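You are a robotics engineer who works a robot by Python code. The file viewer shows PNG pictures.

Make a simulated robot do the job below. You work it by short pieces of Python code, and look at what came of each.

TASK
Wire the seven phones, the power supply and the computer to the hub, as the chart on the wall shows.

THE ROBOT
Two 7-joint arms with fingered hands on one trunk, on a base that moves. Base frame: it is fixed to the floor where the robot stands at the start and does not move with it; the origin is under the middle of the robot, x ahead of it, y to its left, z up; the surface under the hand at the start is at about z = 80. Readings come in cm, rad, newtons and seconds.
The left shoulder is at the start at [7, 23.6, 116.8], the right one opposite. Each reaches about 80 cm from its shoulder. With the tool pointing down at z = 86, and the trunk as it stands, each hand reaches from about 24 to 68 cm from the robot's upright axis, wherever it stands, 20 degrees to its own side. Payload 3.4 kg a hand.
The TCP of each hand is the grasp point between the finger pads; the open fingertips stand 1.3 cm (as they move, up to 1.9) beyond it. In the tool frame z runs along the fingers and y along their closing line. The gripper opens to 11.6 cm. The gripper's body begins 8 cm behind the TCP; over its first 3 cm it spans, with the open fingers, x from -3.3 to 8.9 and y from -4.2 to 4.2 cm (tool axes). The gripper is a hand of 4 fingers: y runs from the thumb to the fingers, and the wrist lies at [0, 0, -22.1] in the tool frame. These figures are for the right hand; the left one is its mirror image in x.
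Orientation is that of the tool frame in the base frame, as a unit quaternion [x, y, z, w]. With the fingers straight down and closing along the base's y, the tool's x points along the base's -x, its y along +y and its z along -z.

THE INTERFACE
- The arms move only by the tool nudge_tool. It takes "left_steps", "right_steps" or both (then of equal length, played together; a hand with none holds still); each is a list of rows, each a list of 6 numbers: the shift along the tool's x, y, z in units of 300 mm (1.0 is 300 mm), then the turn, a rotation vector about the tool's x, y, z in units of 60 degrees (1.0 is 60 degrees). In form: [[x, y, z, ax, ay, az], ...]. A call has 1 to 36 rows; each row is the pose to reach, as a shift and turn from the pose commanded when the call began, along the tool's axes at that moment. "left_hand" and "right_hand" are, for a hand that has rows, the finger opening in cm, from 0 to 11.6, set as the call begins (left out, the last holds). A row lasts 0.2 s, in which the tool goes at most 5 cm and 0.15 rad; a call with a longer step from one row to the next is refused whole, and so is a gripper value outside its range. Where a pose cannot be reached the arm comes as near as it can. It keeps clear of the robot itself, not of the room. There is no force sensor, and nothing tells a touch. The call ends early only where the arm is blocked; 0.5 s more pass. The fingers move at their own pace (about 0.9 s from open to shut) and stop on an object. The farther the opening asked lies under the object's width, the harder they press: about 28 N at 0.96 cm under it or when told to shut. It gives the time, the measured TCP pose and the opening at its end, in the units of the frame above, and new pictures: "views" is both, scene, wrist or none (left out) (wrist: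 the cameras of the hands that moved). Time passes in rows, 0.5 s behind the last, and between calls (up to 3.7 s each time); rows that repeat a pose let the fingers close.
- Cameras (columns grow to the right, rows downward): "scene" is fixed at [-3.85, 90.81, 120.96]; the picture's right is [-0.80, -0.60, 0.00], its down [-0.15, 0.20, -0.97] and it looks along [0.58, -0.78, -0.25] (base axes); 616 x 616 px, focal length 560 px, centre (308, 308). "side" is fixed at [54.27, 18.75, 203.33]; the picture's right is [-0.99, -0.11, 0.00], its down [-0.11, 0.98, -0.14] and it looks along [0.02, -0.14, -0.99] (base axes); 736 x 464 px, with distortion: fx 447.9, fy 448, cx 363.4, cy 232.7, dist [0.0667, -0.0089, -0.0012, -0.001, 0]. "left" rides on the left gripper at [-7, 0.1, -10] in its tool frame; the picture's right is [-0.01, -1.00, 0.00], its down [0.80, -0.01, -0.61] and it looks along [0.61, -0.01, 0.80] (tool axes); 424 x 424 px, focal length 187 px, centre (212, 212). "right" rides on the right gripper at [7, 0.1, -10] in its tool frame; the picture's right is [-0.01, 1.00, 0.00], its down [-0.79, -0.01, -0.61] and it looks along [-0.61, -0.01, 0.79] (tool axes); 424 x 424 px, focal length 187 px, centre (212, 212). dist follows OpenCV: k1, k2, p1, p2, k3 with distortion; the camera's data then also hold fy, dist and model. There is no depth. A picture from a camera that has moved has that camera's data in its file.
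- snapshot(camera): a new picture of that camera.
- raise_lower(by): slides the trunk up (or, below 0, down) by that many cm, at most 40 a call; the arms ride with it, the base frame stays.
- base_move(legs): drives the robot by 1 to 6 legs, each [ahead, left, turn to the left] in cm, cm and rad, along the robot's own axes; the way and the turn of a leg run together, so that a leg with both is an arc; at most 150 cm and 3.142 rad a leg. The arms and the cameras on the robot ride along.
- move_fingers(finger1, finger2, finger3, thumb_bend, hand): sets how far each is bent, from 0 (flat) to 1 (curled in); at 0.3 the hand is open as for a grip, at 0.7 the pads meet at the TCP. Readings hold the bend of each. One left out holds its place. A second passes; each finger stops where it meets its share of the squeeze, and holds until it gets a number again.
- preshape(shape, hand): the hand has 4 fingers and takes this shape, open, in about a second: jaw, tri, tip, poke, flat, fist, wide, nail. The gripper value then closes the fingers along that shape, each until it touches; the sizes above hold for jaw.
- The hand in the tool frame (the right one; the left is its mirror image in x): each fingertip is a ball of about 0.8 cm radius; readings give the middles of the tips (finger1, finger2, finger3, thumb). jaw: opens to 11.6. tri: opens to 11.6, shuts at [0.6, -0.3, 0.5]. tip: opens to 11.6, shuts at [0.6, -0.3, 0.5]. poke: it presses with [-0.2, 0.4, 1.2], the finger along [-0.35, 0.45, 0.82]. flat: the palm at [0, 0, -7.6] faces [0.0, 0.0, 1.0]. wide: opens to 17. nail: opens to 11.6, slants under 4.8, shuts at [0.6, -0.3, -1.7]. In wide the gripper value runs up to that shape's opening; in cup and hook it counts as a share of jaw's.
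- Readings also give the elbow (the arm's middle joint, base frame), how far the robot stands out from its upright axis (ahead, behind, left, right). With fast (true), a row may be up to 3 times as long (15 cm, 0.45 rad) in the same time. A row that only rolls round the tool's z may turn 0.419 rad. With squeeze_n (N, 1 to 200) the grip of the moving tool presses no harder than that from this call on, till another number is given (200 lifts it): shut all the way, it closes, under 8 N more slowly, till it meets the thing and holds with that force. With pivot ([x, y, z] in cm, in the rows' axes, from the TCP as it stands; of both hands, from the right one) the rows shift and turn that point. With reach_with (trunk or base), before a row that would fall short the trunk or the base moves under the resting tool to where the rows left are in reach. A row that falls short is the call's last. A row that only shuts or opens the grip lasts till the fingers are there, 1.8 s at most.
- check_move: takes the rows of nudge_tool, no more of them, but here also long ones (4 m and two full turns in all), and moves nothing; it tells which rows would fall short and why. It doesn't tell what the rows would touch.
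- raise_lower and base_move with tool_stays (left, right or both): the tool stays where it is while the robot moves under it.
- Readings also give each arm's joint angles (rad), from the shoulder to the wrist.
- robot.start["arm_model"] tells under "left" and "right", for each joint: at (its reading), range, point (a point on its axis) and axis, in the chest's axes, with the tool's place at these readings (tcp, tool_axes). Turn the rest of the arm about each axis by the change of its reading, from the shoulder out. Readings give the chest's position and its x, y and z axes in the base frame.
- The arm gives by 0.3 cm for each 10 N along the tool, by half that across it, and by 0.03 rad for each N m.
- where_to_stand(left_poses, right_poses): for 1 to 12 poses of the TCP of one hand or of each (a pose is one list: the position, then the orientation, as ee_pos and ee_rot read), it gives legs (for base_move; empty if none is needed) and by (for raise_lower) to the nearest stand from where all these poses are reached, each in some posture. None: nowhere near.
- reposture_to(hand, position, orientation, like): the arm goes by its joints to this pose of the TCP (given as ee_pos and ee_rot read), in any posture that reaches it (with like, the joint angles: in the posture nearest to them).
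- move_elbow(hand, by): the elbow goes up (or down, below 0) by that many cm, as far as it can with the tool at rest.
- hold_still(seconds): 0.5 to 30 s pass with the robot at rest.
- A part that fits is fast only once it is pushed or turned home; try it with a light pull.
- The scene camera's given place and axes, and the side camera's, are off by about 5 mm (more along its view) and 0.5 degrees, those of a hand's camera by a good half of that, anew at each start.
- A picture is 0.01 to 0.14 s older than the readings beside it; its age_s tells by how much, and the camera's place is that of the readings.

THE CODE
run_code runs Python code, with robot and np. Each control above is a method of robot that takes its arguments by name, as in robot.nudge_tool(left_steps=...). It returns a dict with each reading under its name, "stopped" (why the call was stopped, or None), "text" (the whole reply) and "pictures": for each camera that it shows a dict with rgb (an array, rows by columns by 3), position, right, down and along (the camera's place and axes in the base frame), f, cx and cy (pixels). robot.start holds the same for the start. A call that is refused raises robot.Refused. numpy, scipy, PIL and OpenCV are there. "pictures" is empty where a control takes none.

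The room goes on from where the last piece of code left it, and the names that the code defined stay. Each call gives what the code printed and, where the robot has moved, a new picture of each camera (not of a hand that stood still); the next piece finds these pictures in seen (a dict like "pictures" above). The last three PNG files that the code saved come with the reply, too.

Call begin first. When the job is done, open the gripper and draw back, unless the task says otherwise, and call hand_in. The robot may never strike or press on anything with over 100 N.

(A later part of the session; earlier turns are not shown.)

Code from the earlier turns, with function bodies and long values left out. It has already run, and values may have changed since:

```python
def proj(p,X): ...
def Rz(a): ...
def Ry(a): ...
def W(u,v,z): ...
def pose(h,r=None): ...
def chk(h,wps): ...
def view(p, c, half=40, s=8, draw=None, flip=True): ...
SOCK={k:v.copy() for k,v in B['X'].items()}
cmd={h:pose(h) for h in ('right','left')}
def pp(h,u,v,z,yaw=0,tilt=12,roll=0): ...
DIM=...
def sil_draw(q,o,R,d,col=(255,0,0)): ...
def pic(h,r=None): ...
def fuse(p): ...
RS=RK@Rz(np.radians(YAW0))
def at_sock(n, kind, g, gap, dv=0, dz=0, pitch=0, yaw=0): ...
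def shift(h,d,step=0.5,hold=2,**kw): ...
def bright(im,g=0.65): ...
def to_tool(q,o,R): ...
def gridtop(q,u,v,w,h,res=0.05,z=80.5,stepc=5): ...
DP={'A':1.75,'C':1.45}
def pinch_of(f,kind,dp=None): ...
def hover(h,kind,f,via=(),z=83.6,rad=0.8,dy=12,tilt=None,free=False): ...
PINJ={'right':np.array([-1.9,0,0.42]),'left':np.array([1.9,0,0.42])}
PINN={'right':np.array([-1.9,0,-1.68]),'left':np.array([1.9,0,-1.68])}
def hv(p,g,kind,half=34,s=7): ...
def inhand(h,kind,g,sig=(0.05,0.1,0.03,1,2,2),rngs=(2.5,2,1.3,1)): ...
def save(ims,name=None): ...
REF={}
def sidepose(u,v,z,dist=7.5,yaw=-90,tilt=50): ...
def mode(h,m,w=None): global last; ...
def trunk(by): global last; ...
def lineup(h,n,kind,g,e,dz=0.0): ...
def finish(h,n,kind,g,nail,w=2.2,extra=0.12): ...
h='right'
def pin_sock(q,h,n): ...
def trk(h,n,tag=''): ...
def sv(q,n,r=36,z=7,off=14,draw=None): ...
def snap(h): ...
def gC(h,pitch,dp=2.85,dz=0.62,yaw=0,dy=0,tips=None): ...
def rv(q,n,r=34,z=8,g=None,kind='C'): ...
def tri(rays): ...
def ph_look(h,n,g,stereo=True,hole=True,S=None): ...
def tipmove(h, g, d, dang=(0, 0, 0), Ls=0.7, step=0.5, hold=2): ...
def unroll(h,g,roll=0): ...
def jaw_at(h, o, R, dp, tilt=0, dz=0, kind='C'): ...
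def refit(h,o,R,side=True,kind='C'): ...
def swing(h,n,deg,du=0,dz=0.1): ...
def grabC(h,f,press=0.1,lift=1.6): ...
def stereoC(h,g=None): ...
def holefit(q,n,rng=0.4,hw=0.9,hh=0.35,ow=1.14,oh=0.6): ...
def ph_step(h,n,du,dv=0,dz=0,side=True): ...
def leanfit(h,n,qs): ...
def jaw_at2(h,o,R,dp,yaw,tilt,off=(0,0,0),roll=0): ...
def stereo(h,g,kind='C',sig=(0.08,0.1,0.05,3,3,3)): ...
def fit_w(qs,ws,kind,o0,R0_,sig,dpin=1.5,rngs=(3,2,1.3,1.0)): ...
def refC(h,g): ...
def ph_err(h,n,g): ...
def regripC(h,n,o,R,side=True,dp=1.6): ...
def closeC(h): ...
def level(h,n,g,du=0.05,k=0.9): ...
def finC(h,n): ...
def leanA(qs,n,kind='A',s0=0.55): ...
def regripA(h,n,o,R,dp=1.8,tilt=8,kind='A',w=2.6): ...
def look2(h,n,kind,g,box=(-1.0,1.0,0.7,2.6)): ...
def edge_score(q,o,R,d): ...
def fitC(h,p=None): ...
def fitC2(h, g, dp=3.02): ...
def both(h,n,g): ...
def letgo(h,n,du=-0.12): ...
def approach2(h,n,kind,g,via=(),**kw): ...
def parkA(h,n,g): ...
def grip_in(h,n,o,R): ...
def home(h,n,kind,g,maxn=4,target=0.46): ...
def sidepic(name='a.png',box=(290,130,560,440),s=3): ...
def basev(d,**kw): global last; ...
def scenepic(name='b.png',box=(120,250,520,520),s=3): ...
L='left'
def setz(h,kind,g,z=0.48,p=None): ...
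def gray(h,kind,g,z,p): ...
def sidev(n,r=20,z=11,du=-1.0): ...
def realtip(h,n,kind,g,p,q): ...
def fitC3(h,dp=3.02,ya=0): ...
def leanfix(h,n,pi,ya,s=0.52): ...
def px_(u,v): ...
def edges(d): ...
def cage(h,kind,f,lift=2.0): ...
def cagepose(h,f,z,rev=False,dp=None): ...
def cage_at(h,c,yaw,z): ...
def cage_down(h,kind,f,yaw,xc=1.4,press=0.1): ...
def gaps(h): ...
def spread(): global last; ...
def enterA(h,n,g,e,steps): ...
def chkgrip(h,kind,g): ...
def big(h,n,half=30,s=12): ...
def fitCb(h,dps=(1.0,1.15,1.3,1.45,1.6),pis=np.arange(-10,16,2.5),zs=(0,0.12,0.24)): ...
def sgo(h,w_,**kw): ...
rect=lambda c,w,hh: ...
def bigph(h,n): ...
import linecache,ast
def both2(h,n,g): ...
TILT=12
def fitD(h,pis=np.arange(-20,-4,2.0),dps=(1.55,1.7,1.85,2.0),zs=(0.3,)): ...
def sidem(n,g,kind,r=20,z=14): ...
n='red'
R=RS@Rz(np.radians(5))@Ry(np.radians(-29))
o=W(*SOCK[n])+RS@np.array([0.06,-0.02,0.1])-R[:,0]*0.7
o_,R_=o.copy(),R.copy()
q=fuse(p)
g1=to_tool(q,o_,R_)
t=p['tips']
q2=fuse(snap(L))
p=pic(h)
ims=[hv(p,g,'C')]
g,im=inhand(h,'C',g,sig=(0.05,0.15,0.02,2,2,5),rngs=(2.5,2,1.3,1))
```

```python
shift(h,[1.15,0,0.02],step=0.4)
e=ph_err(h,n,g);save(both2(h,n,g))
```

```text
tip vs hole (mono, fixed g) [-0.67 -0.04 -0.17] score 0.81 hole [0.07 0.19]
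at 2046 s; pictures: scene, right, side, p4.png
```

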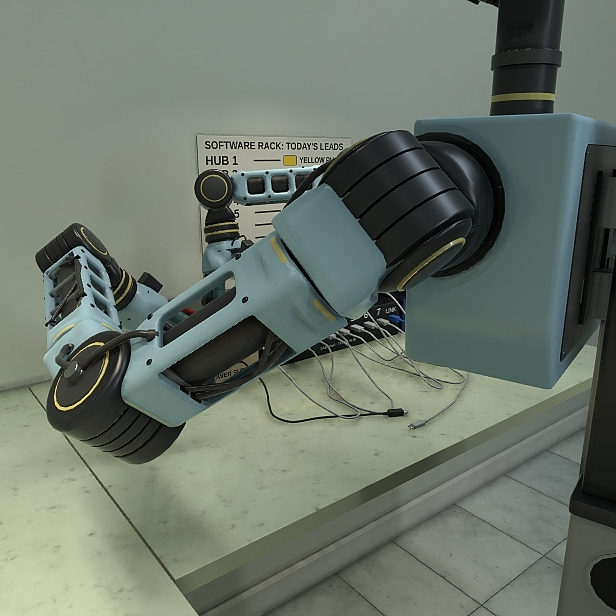

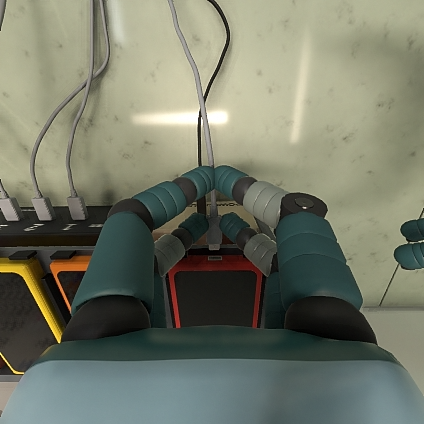

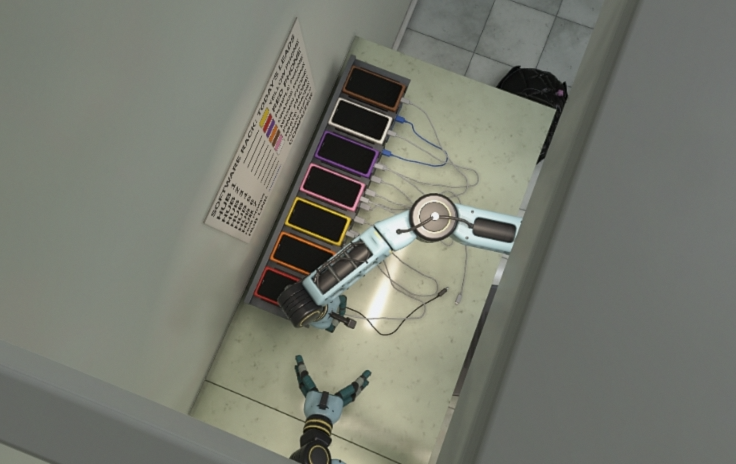

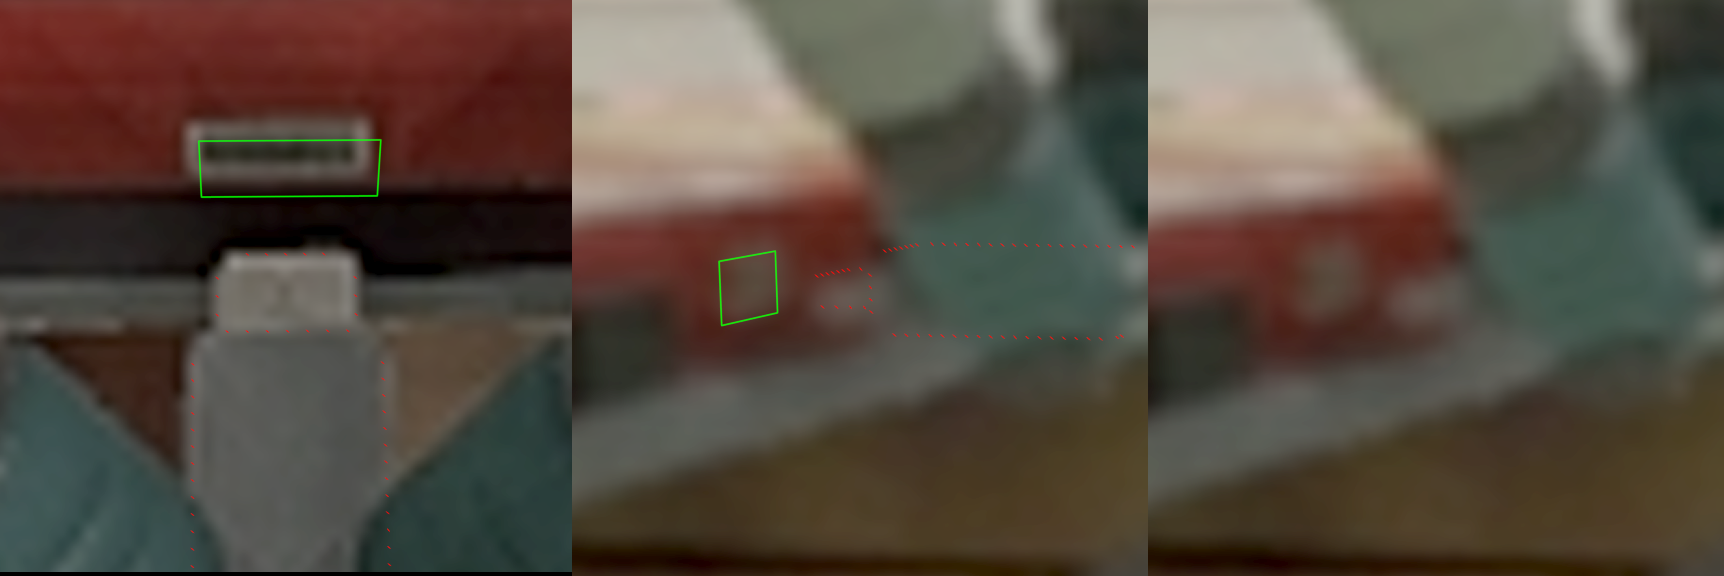

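```python
shift(h,[0.3,0.04,0.16],step=0.3)
e=ph_err(h,n,g);save(both2(h,n,g))
```

```text
tip vs hole (mono, fixed g) [-0.39 -0.04 -0.02] score 0.73 hole [0.02 0.16]
at 2047 s; pictures: scene, side, p5.png
```

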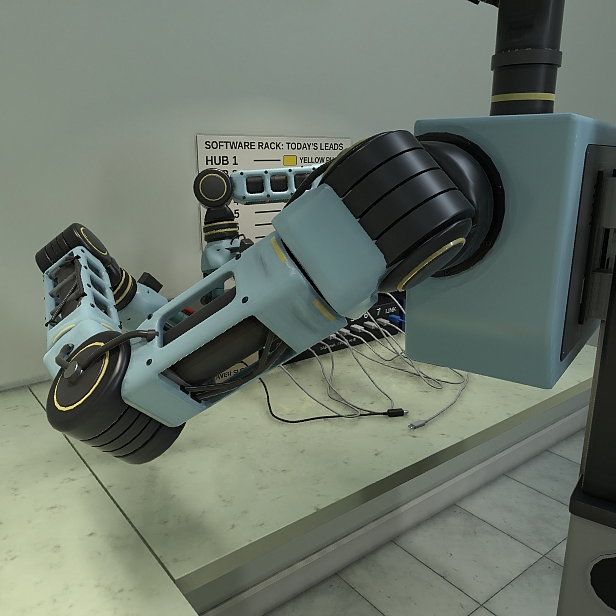

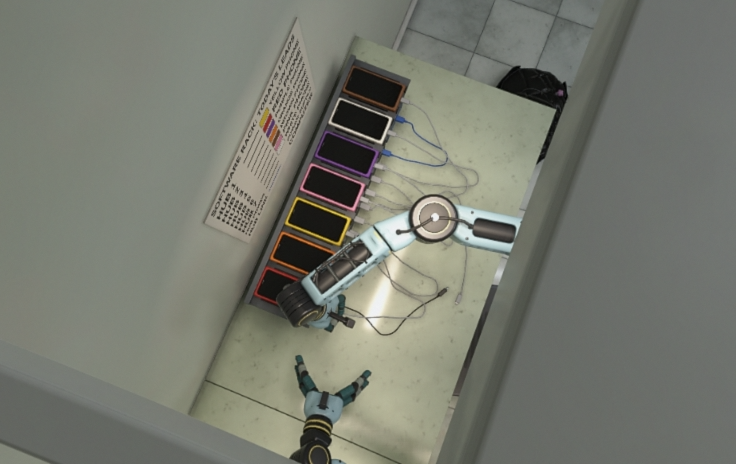

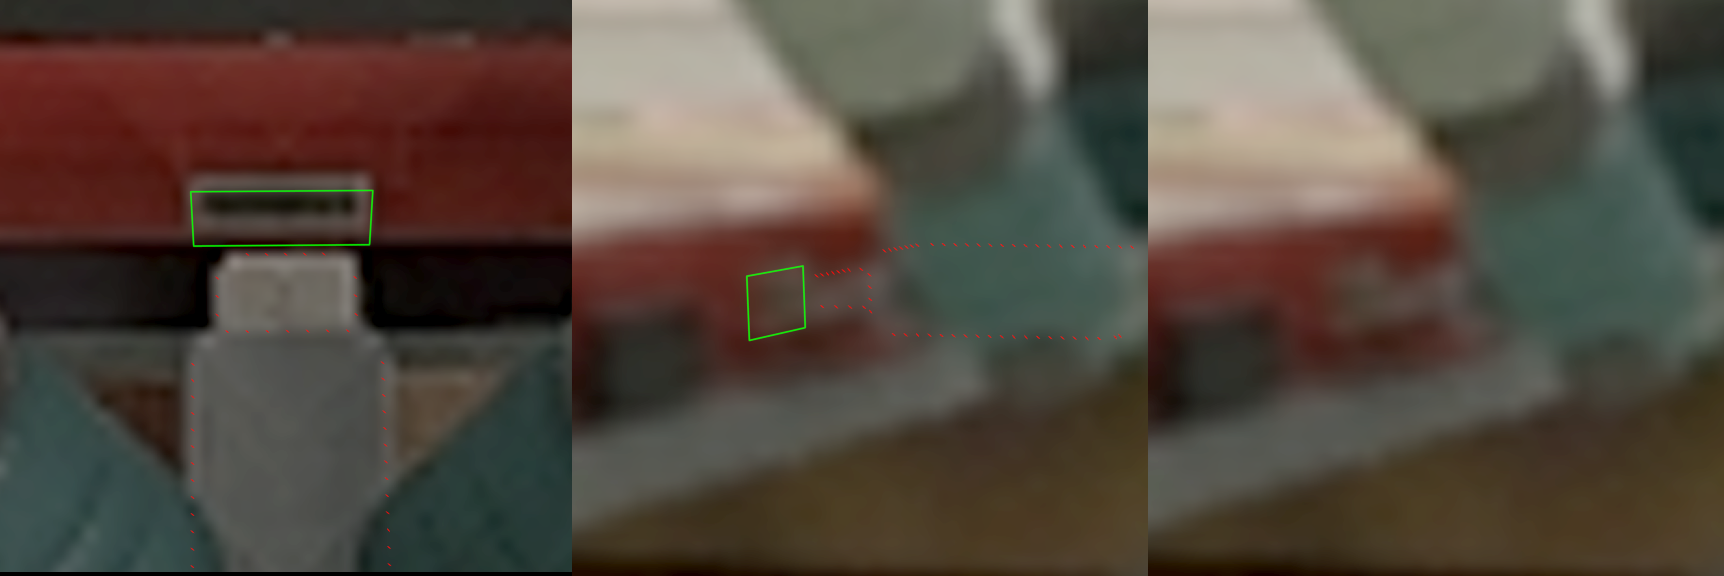

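```python
shift(h,[0,0.04,0.02],w=0,squeeze_n=200,hold=4);print(gaps(h))
ims=[ph_step(h,n,0.25),ph_step(h,n,0.2),ph_step(h,n,0.15),ph_step(h,n,0.15)];save(ims)
```

```text
(np.float64(0.55), np.float64(-0.66))
pinch [-2.35  0.09  0.28] cmd [-2.34  0.07  0.33] lag [ 0.01 -0.01  0.05] gap 0.55
pinch [-2.29  0.06  0.23] cmd [-2.14  0.07  0.33] lag [0.15 0.02 0.1 ] gap 0.55
pinch [-2.14  0.03  0.3 ] cmd [-1.99  0.07  0.33] lag [0.14 0.04 0.03] gap 0.55
pinch [-2.11  0.01  0.23] cmd [-1.84  0.07  0.33] lag [0.27 0.07 0.1 ] gap 0.55
at 2051 s; pictures: scene, right, side, p6.png
```

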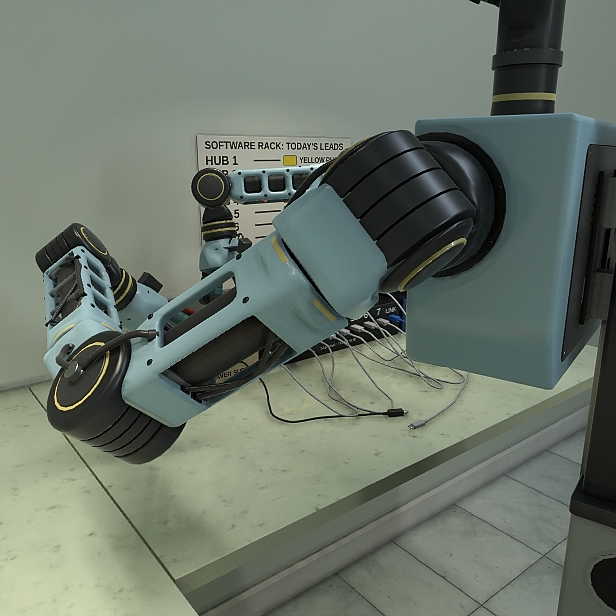

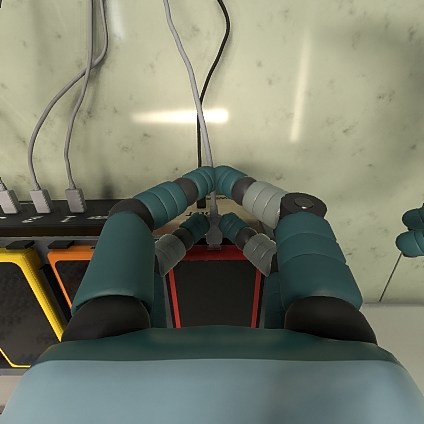

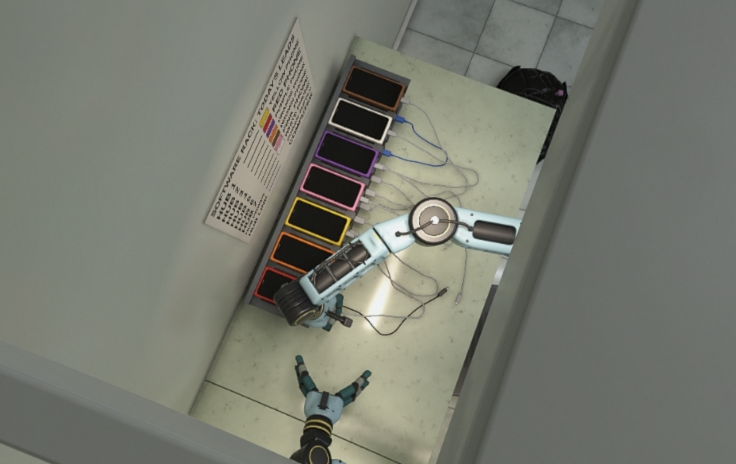

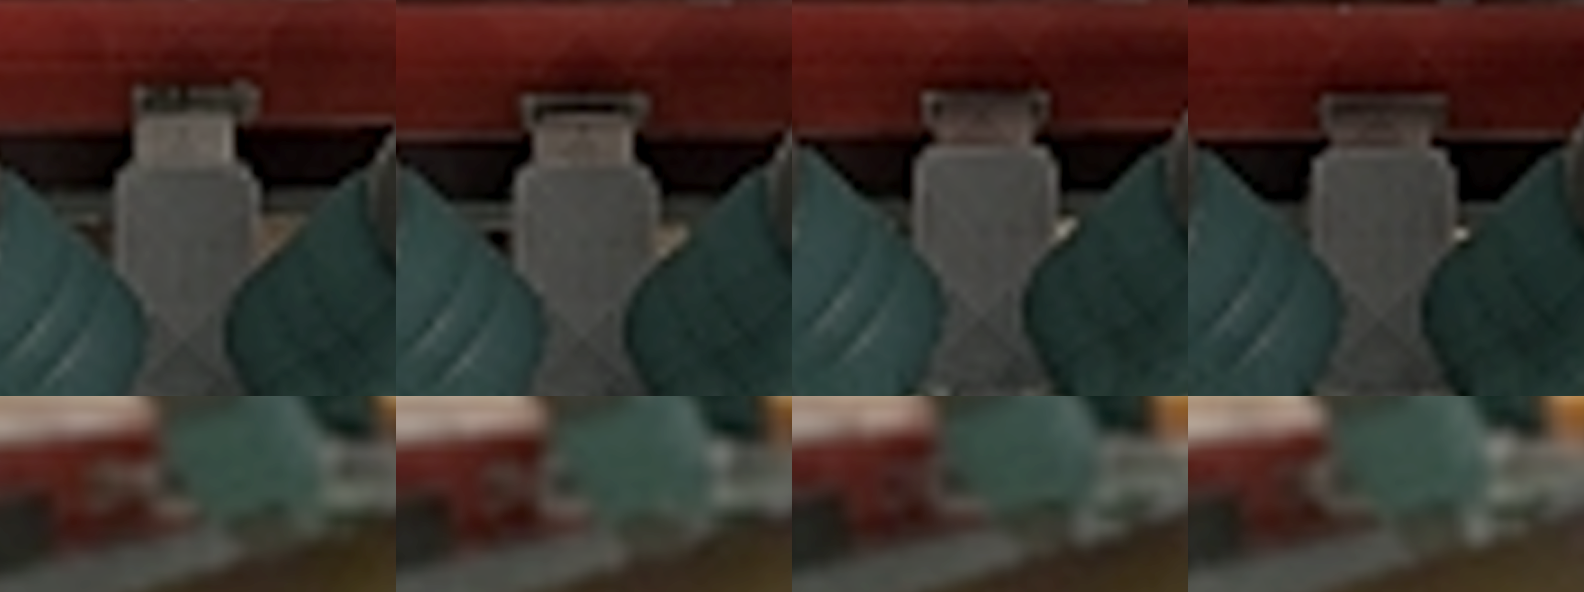

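```python
ims=[ph_step(h,n,0.15,0,-0.1,False)]+[ph_step(h,n,0.15,0,0,False) for k in range(3)];save(ims)
```

```text
pinch [-1.94 -0.07  0.23] cmd [-1.69  0.07  0.23] lag [ 0.25  0.14 -0.01] gap 0.55
pinch [-1.93  0.09  0.29] cmd [-1.54  0.07  0.23] lag [ 0.38 -0.02 -0.07] gap 0.55
pinch [-1.78  0.04  0.19] cmd [-1.39  0.07  0.23] lag [0.38 0.03 0.03] gap 0.62
pinch [-1.57  0.05  0.34] cmd [-1.24  0.07  0.23] lag [ 0.32  0.03 -0.13] gap 0.62
at 2053 s; pictures: scene, right, side, p0.png
```

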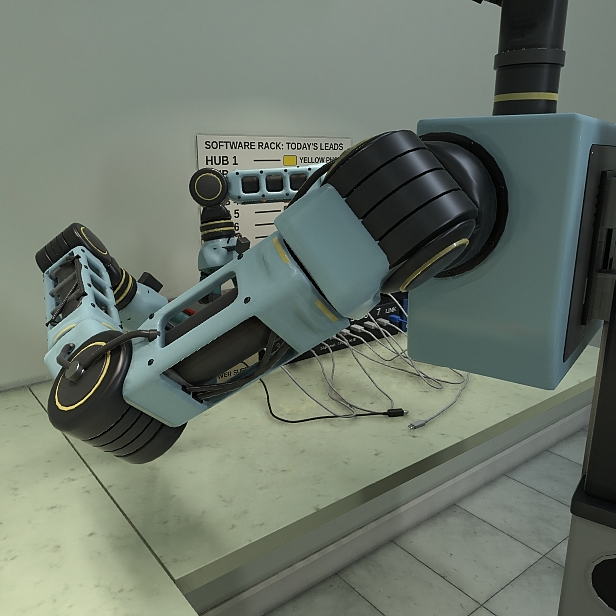

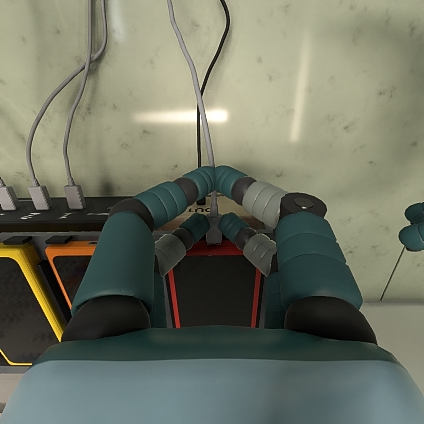

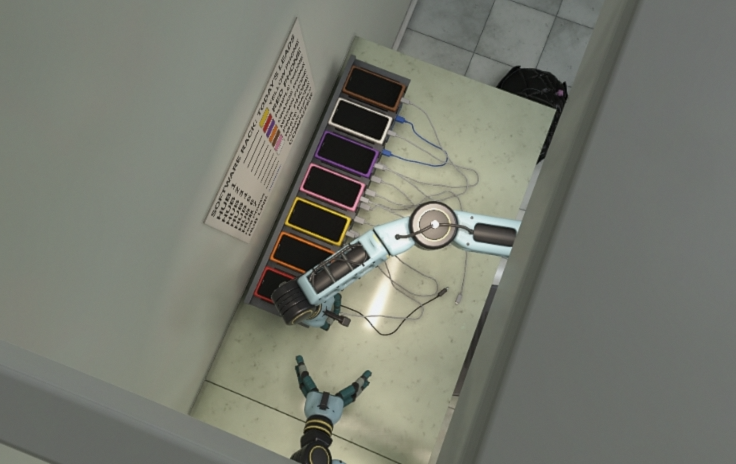

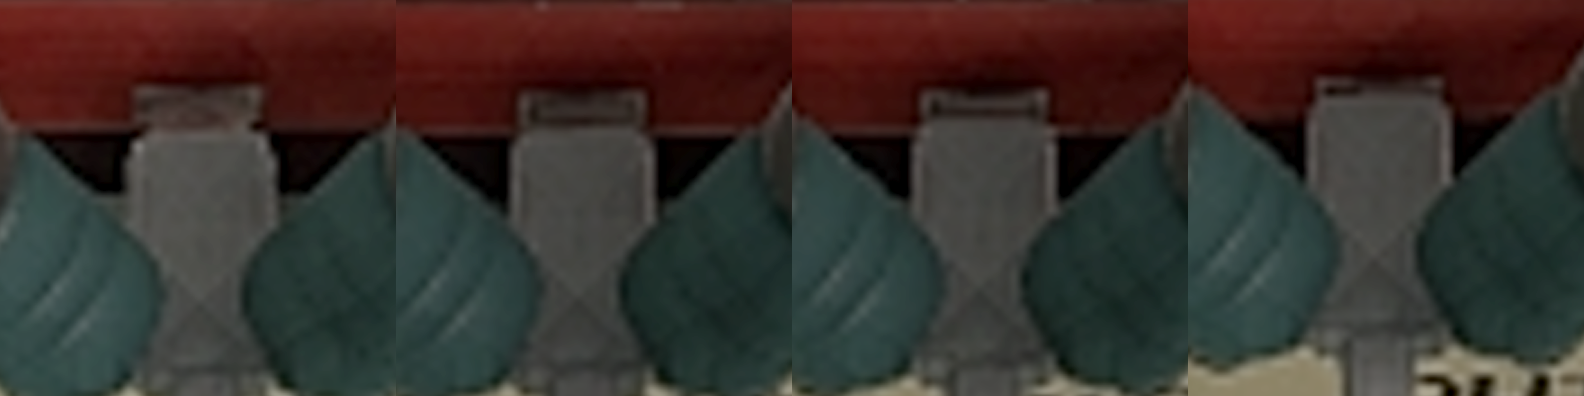

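```python
ims=[ph_step(h,n,0.14,0,0,False) for k in range(3)];save(ims)
```

```text
pinch [-1.46  0.    0.3 ] cmd [-1.1   0.07  0.23] lag [ 0.36  0.08 -0.08] gap 0.62
pinch [-1.43 -0.01  0.28] cmd [-0.96  0.07  0.23] lag [ 0.46  0.08 -0.06] gap 0.62
pinch [-1.33  0.03  0.26] cmd [-0.82  0.07  0.23] lag [ 0.5   0.05 -0.04] gap 0.62
at 2055 s; pictures: scene, side, p1.png
```

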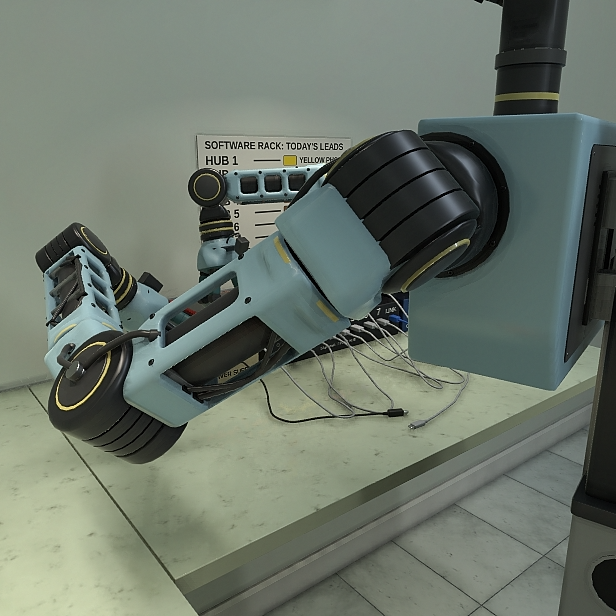

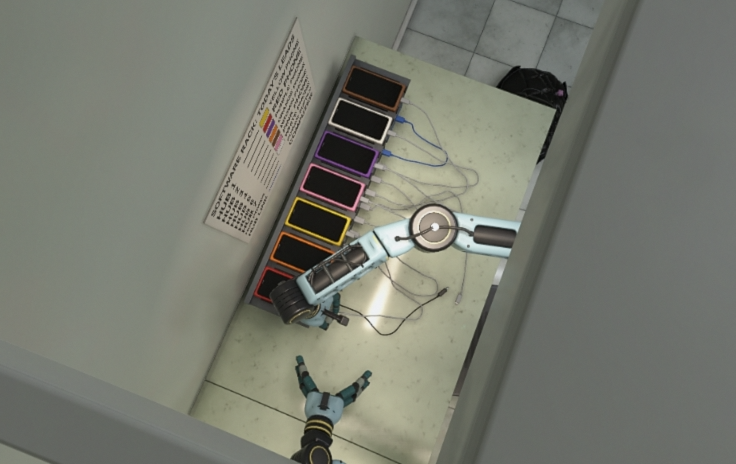

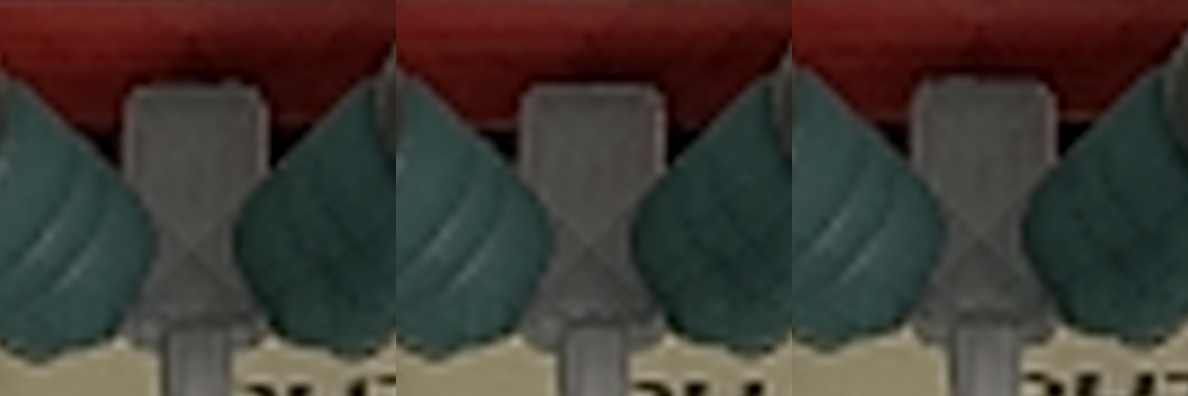

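```python
ims=finC(h,n);save(ims)
cmd[L]=pose(L)
sgo(L,[sidepose(48,42,97,16,-80,45),pp(L,40,68,102,-70,30)],astep=0.14);sgo(L,[pp(L,30,68,104,0,20)],astep=0.14)
sgo(h,[pp(h,53,36,98,0,0),pp(h,44,30,100,0,0)],astep=0.14,w=8)
trunk(4);basev(-11)
sgo(h,[pp(h,38,27,98,0,0)],astep=0.14)
q=fuse(pic(h));save([bright(gridtop(q,35,27,40,28,0.035,z=80.5,stepc=2),.8)])
```

```text
pinch [-1.47 -0.03  0.2 ] cmd [-1.52  0.07  0.23] lag [-0.05  0.1   0.03] gap 0.54
pinch [-1.31 -0.07  0.24] cmd [-1.32  0.07  0.23] lag [-0.02  0.14 -0.02] gap 2.76
pinch [-1.83  0.04  2.97] cmd [-1.82  0.07  3.03] lag [0.01 0.03 0.05] gap 2.76
left pinch [ 39.671  68.037 102.123] err [-0.332  0.034  0.116] deg [-0.2  -0.03  0.12]
left pinch [ 29.899  68.039 104.109] err [-0.1    0.049  0.105] deg [ 0.13 -0.11 -0.26]
right pinch [43.992 30.122 99.914] err [-0.009  0.119 -0.09 ] deg [ 0.02 -0.11  0.09]
trunk [-71.7, 22.3] [8.7, 29.95, 121.17] None
base [  0.4   20.03 121.2 ] None
right pinch [37.89  27.026 97.934] err [-0.111  0.024 -0.07 ] deg [-0.1  -0.13  0.09]
at 2072 s; pictures: scene, right, left, side, p2.png, p3.png
```

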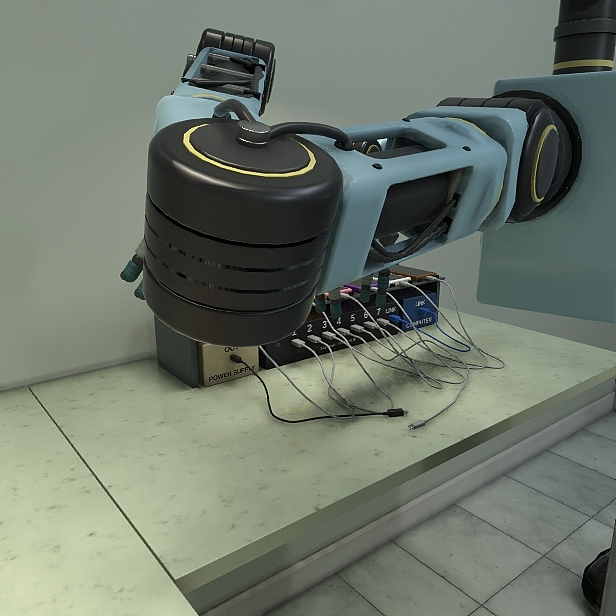

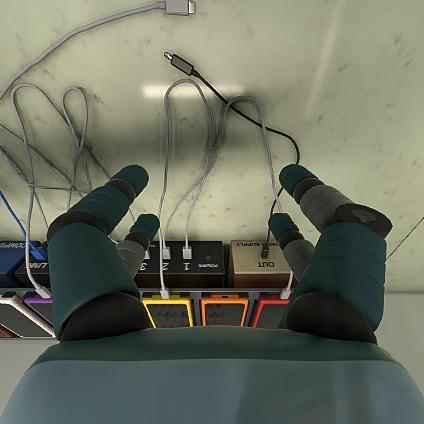

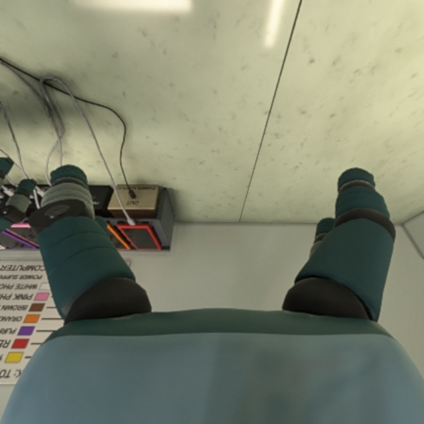

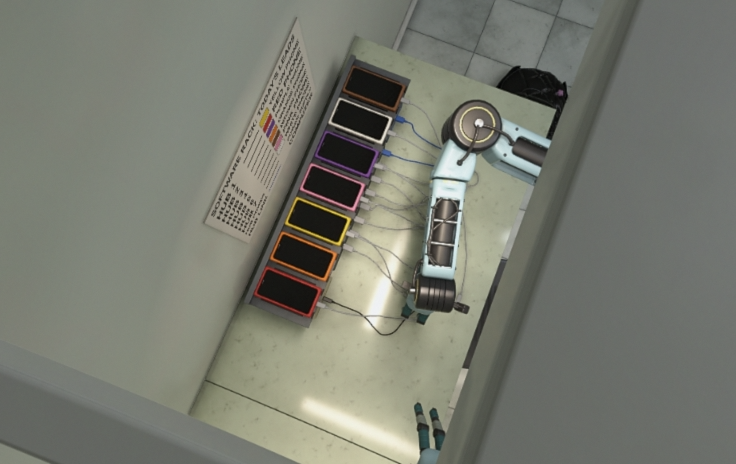

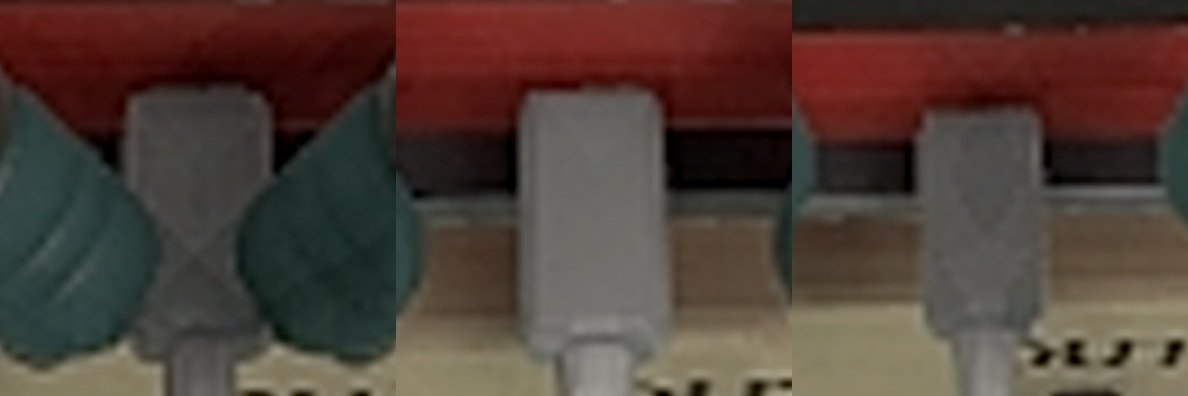

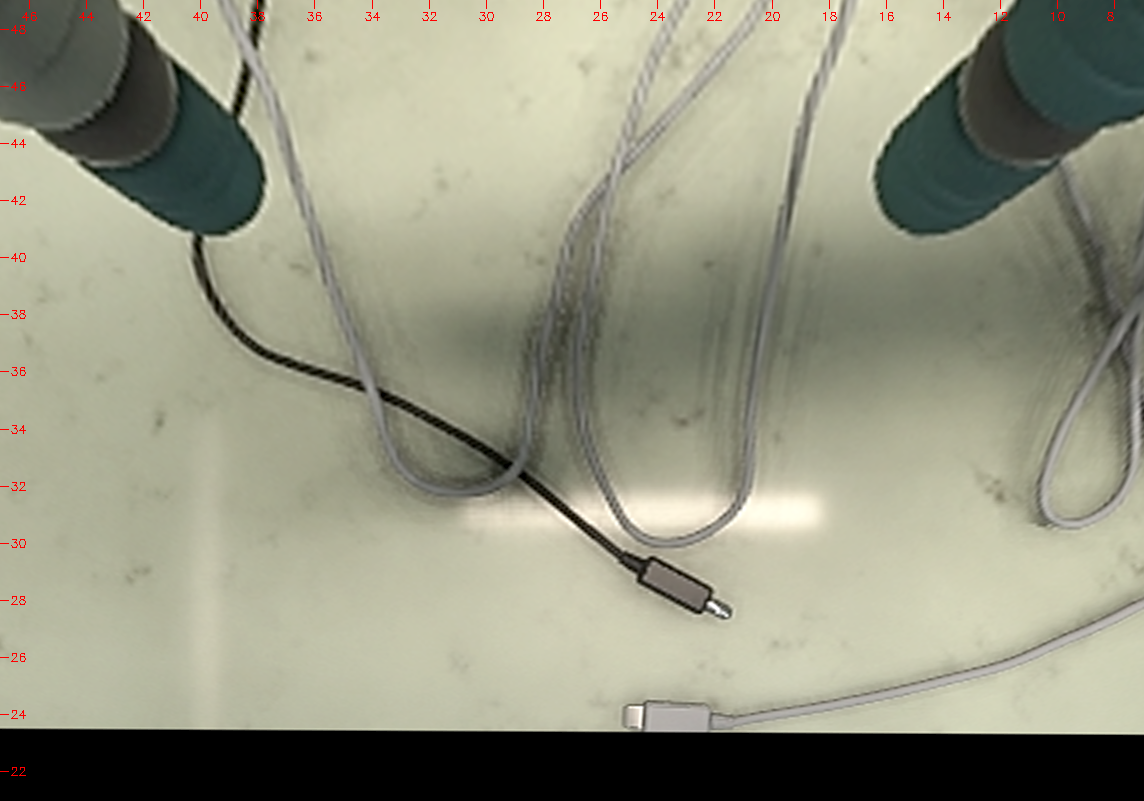

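```python
print(DIM['D'],DP,TILT)
shift(h,[0,0,0])
q=fuse(pic(h))
save([gridtop(q,32,25,40,30,0.04)])
```

```text
{'L': np.float64(2.5310665816923863), 'W': 1.04, 'H': 1.06, 'Ls': np.float64(0.9331473878588684), 'Ws': np.float64(0.5458592471954934), 'Hs': np.float64(0.5458592471954934), 'r': 0.16, 'cl': 0.15, 'ch': 0.1, 'cw': 0.1, 'round': True} {'A': 1.8, 'C': 1.6, 'B': 1.6, 'D': 1.6} 12
at 2073 s; pictures: scene, side, p4.png
```

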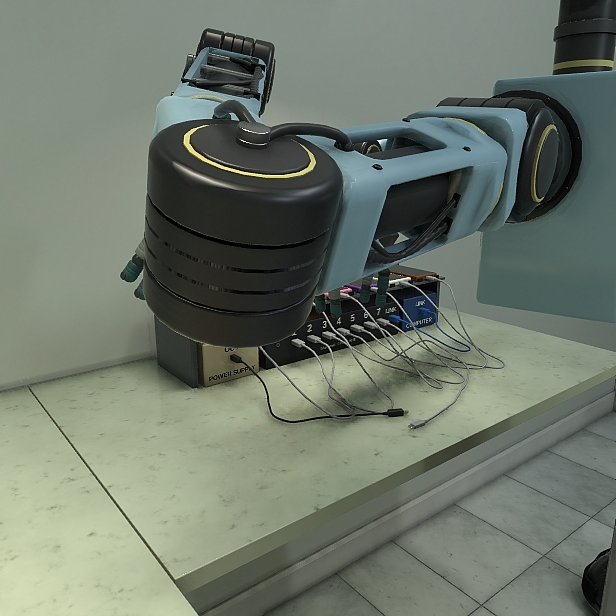

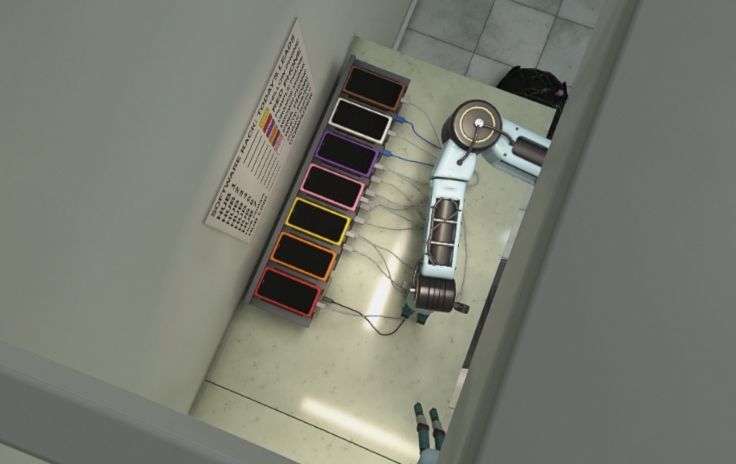

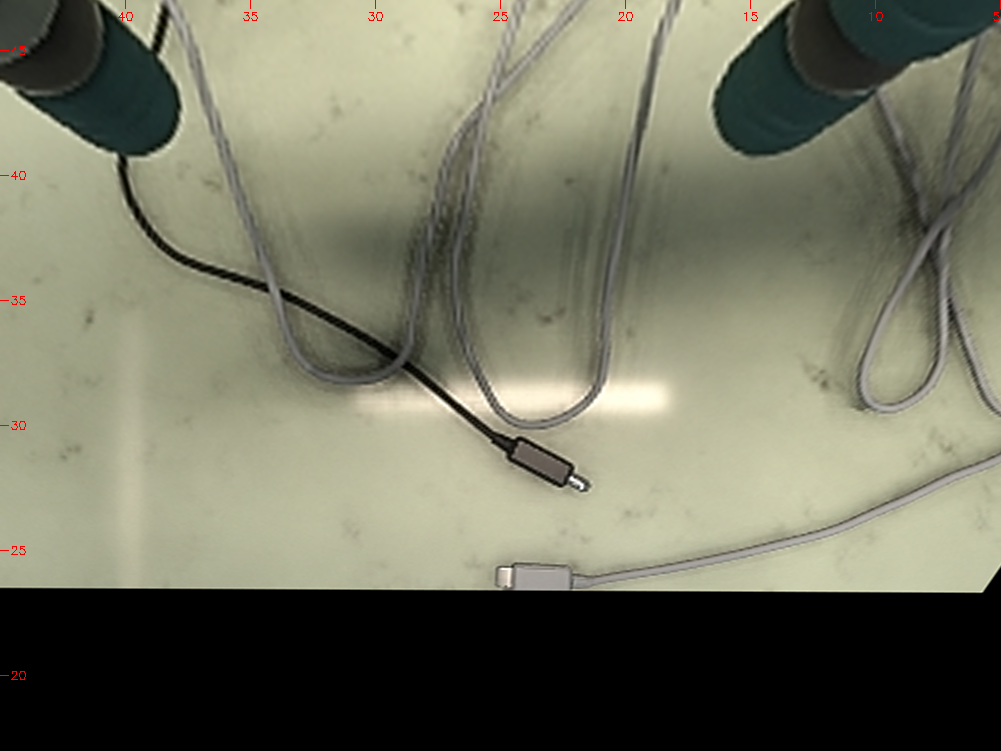

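```python
print({k:np.round(v,2).tolist() for k,v in SOCK.items()})
print(PINJ,PINN)
print(REF.keys())
scenepic('b.png',(150,260,500,470),4)
```

```text
{'1': [57.81, 22.06, 84.85], '2': [57.79, 18.05, 84.84], '3': [57.75, 14.05, 84.85], '4': [57.74, 10.05, 84.85], '5': [57.71, 6.05, 84.86], '6': [57.69, 2.07, 84.86], '7': [57.66, -1.93, 84.86], 'CL': [57.58, -16.09, 84.89], 'L': [57.63, -5.93, 84.88], 'OUT': [57.75, 36.78, 84.86], 'P': [57.84, 26.05, 84.85], 'brown': [57.59, -18.08, 92.76], 'orange': [57.86, 28.86, 92.76], 'pink': [57.76, 10.06, 92.75], 'purple': [57.71, 0.65, 92.74], 'red': [57.87, 38.27, 92.74], 'white': [57.69, -8.7, 92.73], 'yellow': [57.83, 19.47, 92.74]}
{'right': array([-1.9 ,  0.  ,  0.42]), 'left': array([1.9 , 0.  , 0.42])} {'right': array([-1.9 ,  0.  , -1.68]), 'left': array([ 1.9 ,  0.  , -1.68])}
dict_keys(['5', 'L', 'CL', '6', '3', '1', '4', '2', 'OUT'])
at 2073 s; pictures: b.png
```

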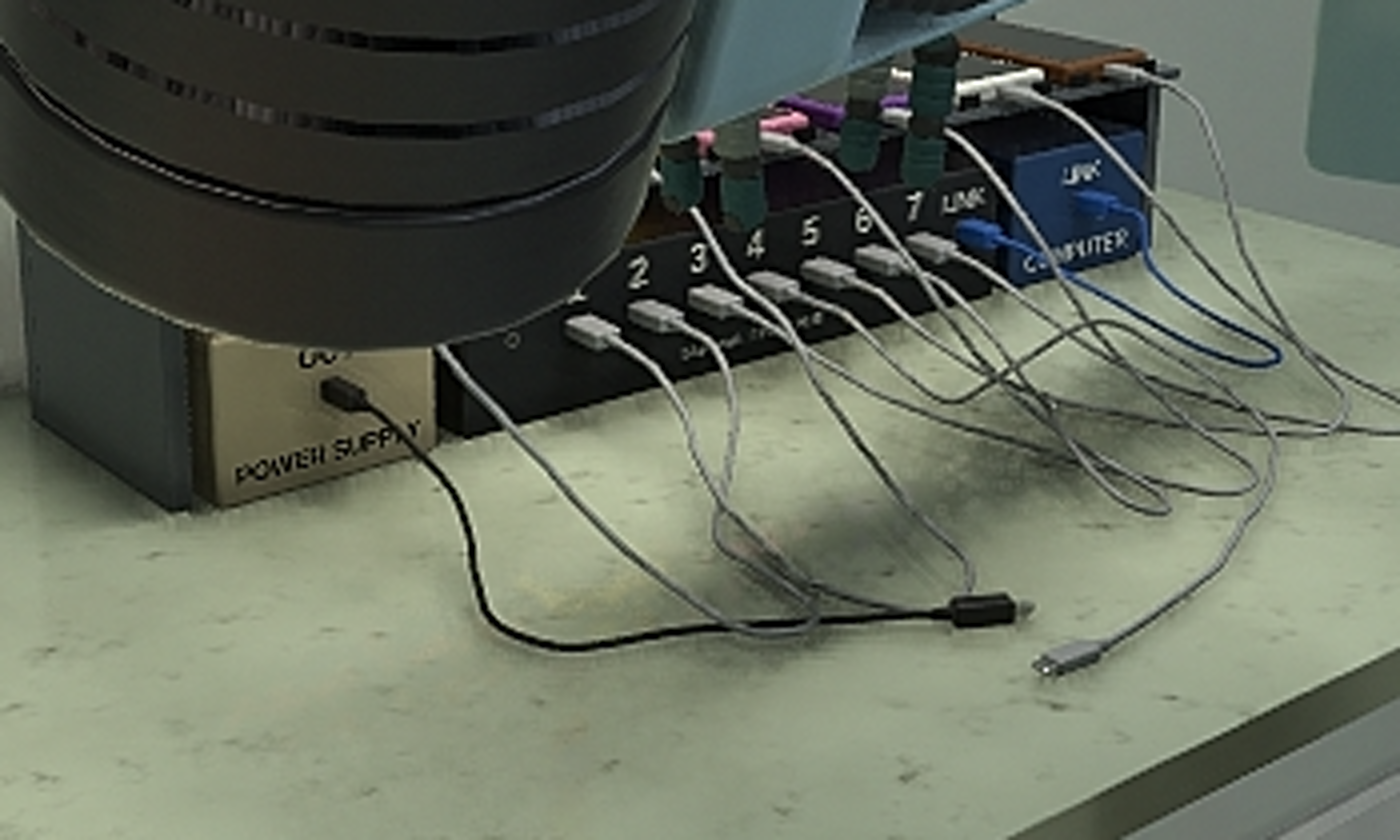

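```python
mode(h,'nail',1.4)
DP['D']=-0.6;TILT=0
f=np.array([27.9,22.2,-119.])
w_=[pp(h,33,25,95,-60,0),pp(h,*pinch_of(f,'D'),88,f[2],0),pp(h,*pinch_of(f,'D'),83.5,f[2],0)]
print(chk(h,w_))
print(chk(h,w_+[pp(h,23,31,83,-90,0),pp(h,23,33,83,-70,0)]))
```

```text
every row is in reach
right fingertips at the last pose, as now bent (base frame): [[36.3, 15.2, 83.6], [33.6, 12.5, 83.6], [31.5, 14.6, 83.6], [34.1, 17.3, 83.6]]
every row is in reach
right fingertips at the last pose, as now bent (base frame): [[32.4, 29.6, 83.1], [32.6, 25.8, 83.1], [29.6, 25.6, 83.1], [29.4, 29.4, 83.1]]
at 2077 s; pictures: scene, right, side
```

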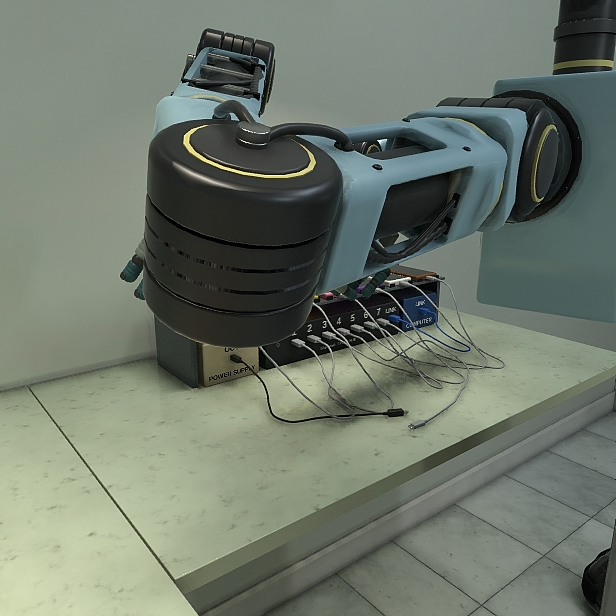

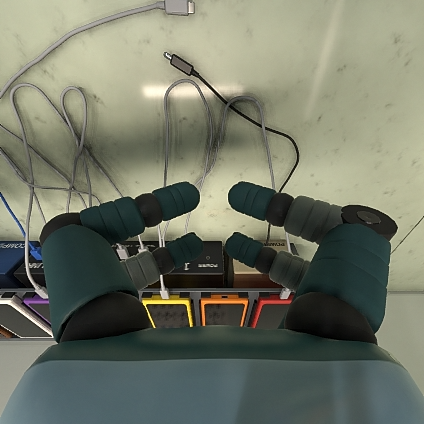

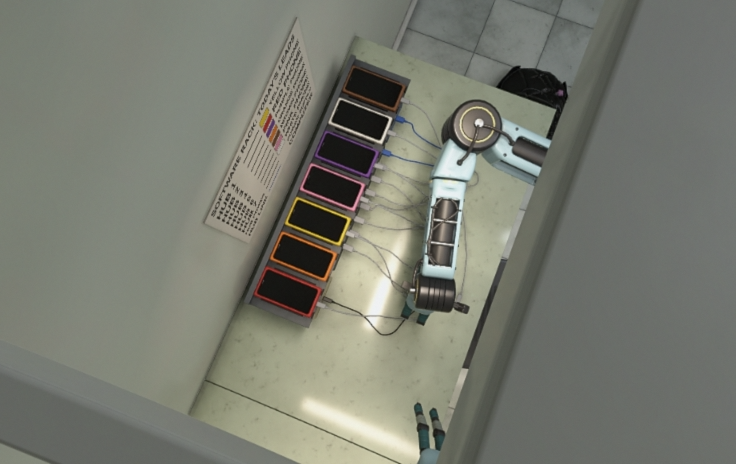

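```python
f=hover(h,'D',f,[pp(h,33,25,95,-60,0)],z=83.5,tilt=0,rad=0.6,dy=10)
q=fuse(pic(h))
save([gridtop(q,29,25,14,12,0.02,z=80.4,stepc=1)])
```

```text
right pinch [27.561 21.896 83.386] err [-0.043  0.211 -0.12 ] deg [-0.25 -0.05 -0.12]
plug [  28.07   22.48 -117.88] moved [0.17 0.28 1.12]
at 2081 s; pictures: scene, right, side, p5.png, p6.png
```

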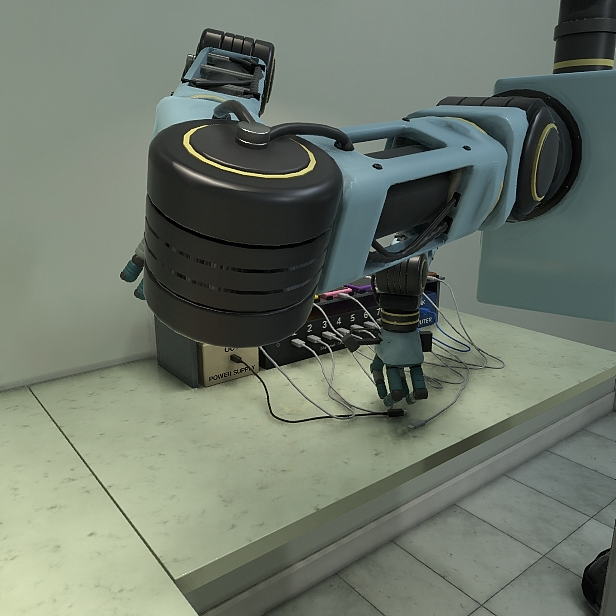

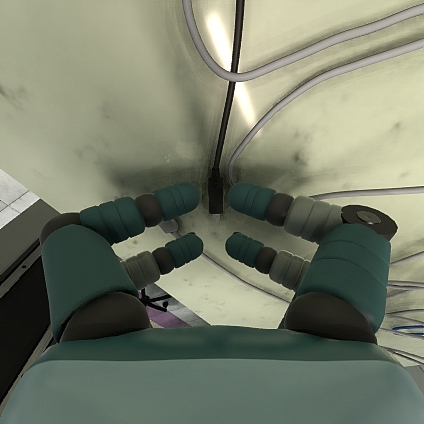

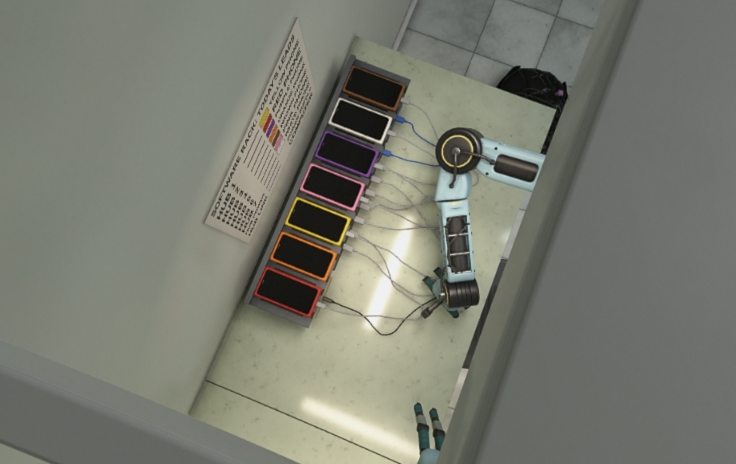

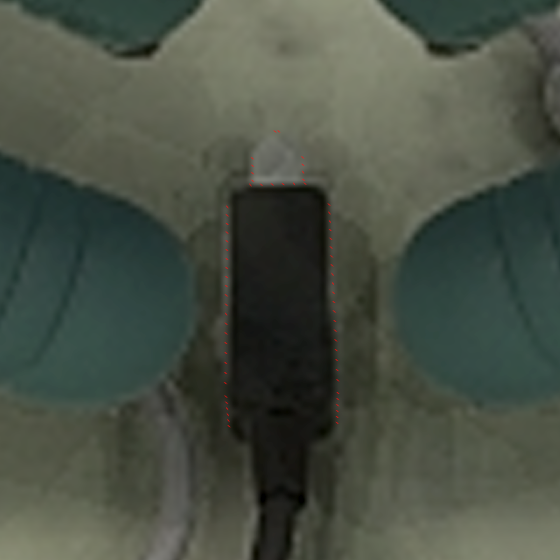

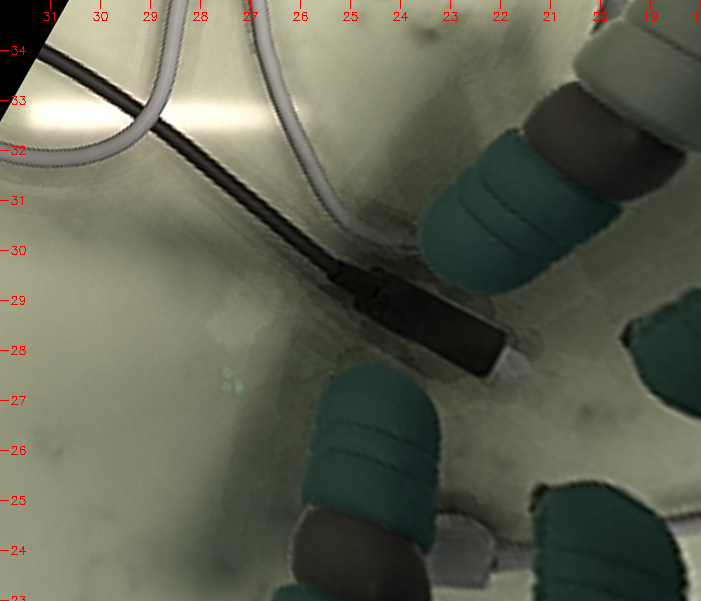

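```python
shift(h,[0,0,0],w=1.1,hold=5);gaps(h)
g0,zt=cage(h,'D',f,lift=0.8);print(zt)
```

```text
pinch in plug frame [ 0.48 -0.08  1.13] yaw -117.0
down [0.56 0.02 0.29] read-cmd z 0.09
[  27.935   22.409 -117.595]
gaps 0.03 0.0
80.81474857014933
at 2088 s; pictures: scene, right, side, p0.png
```

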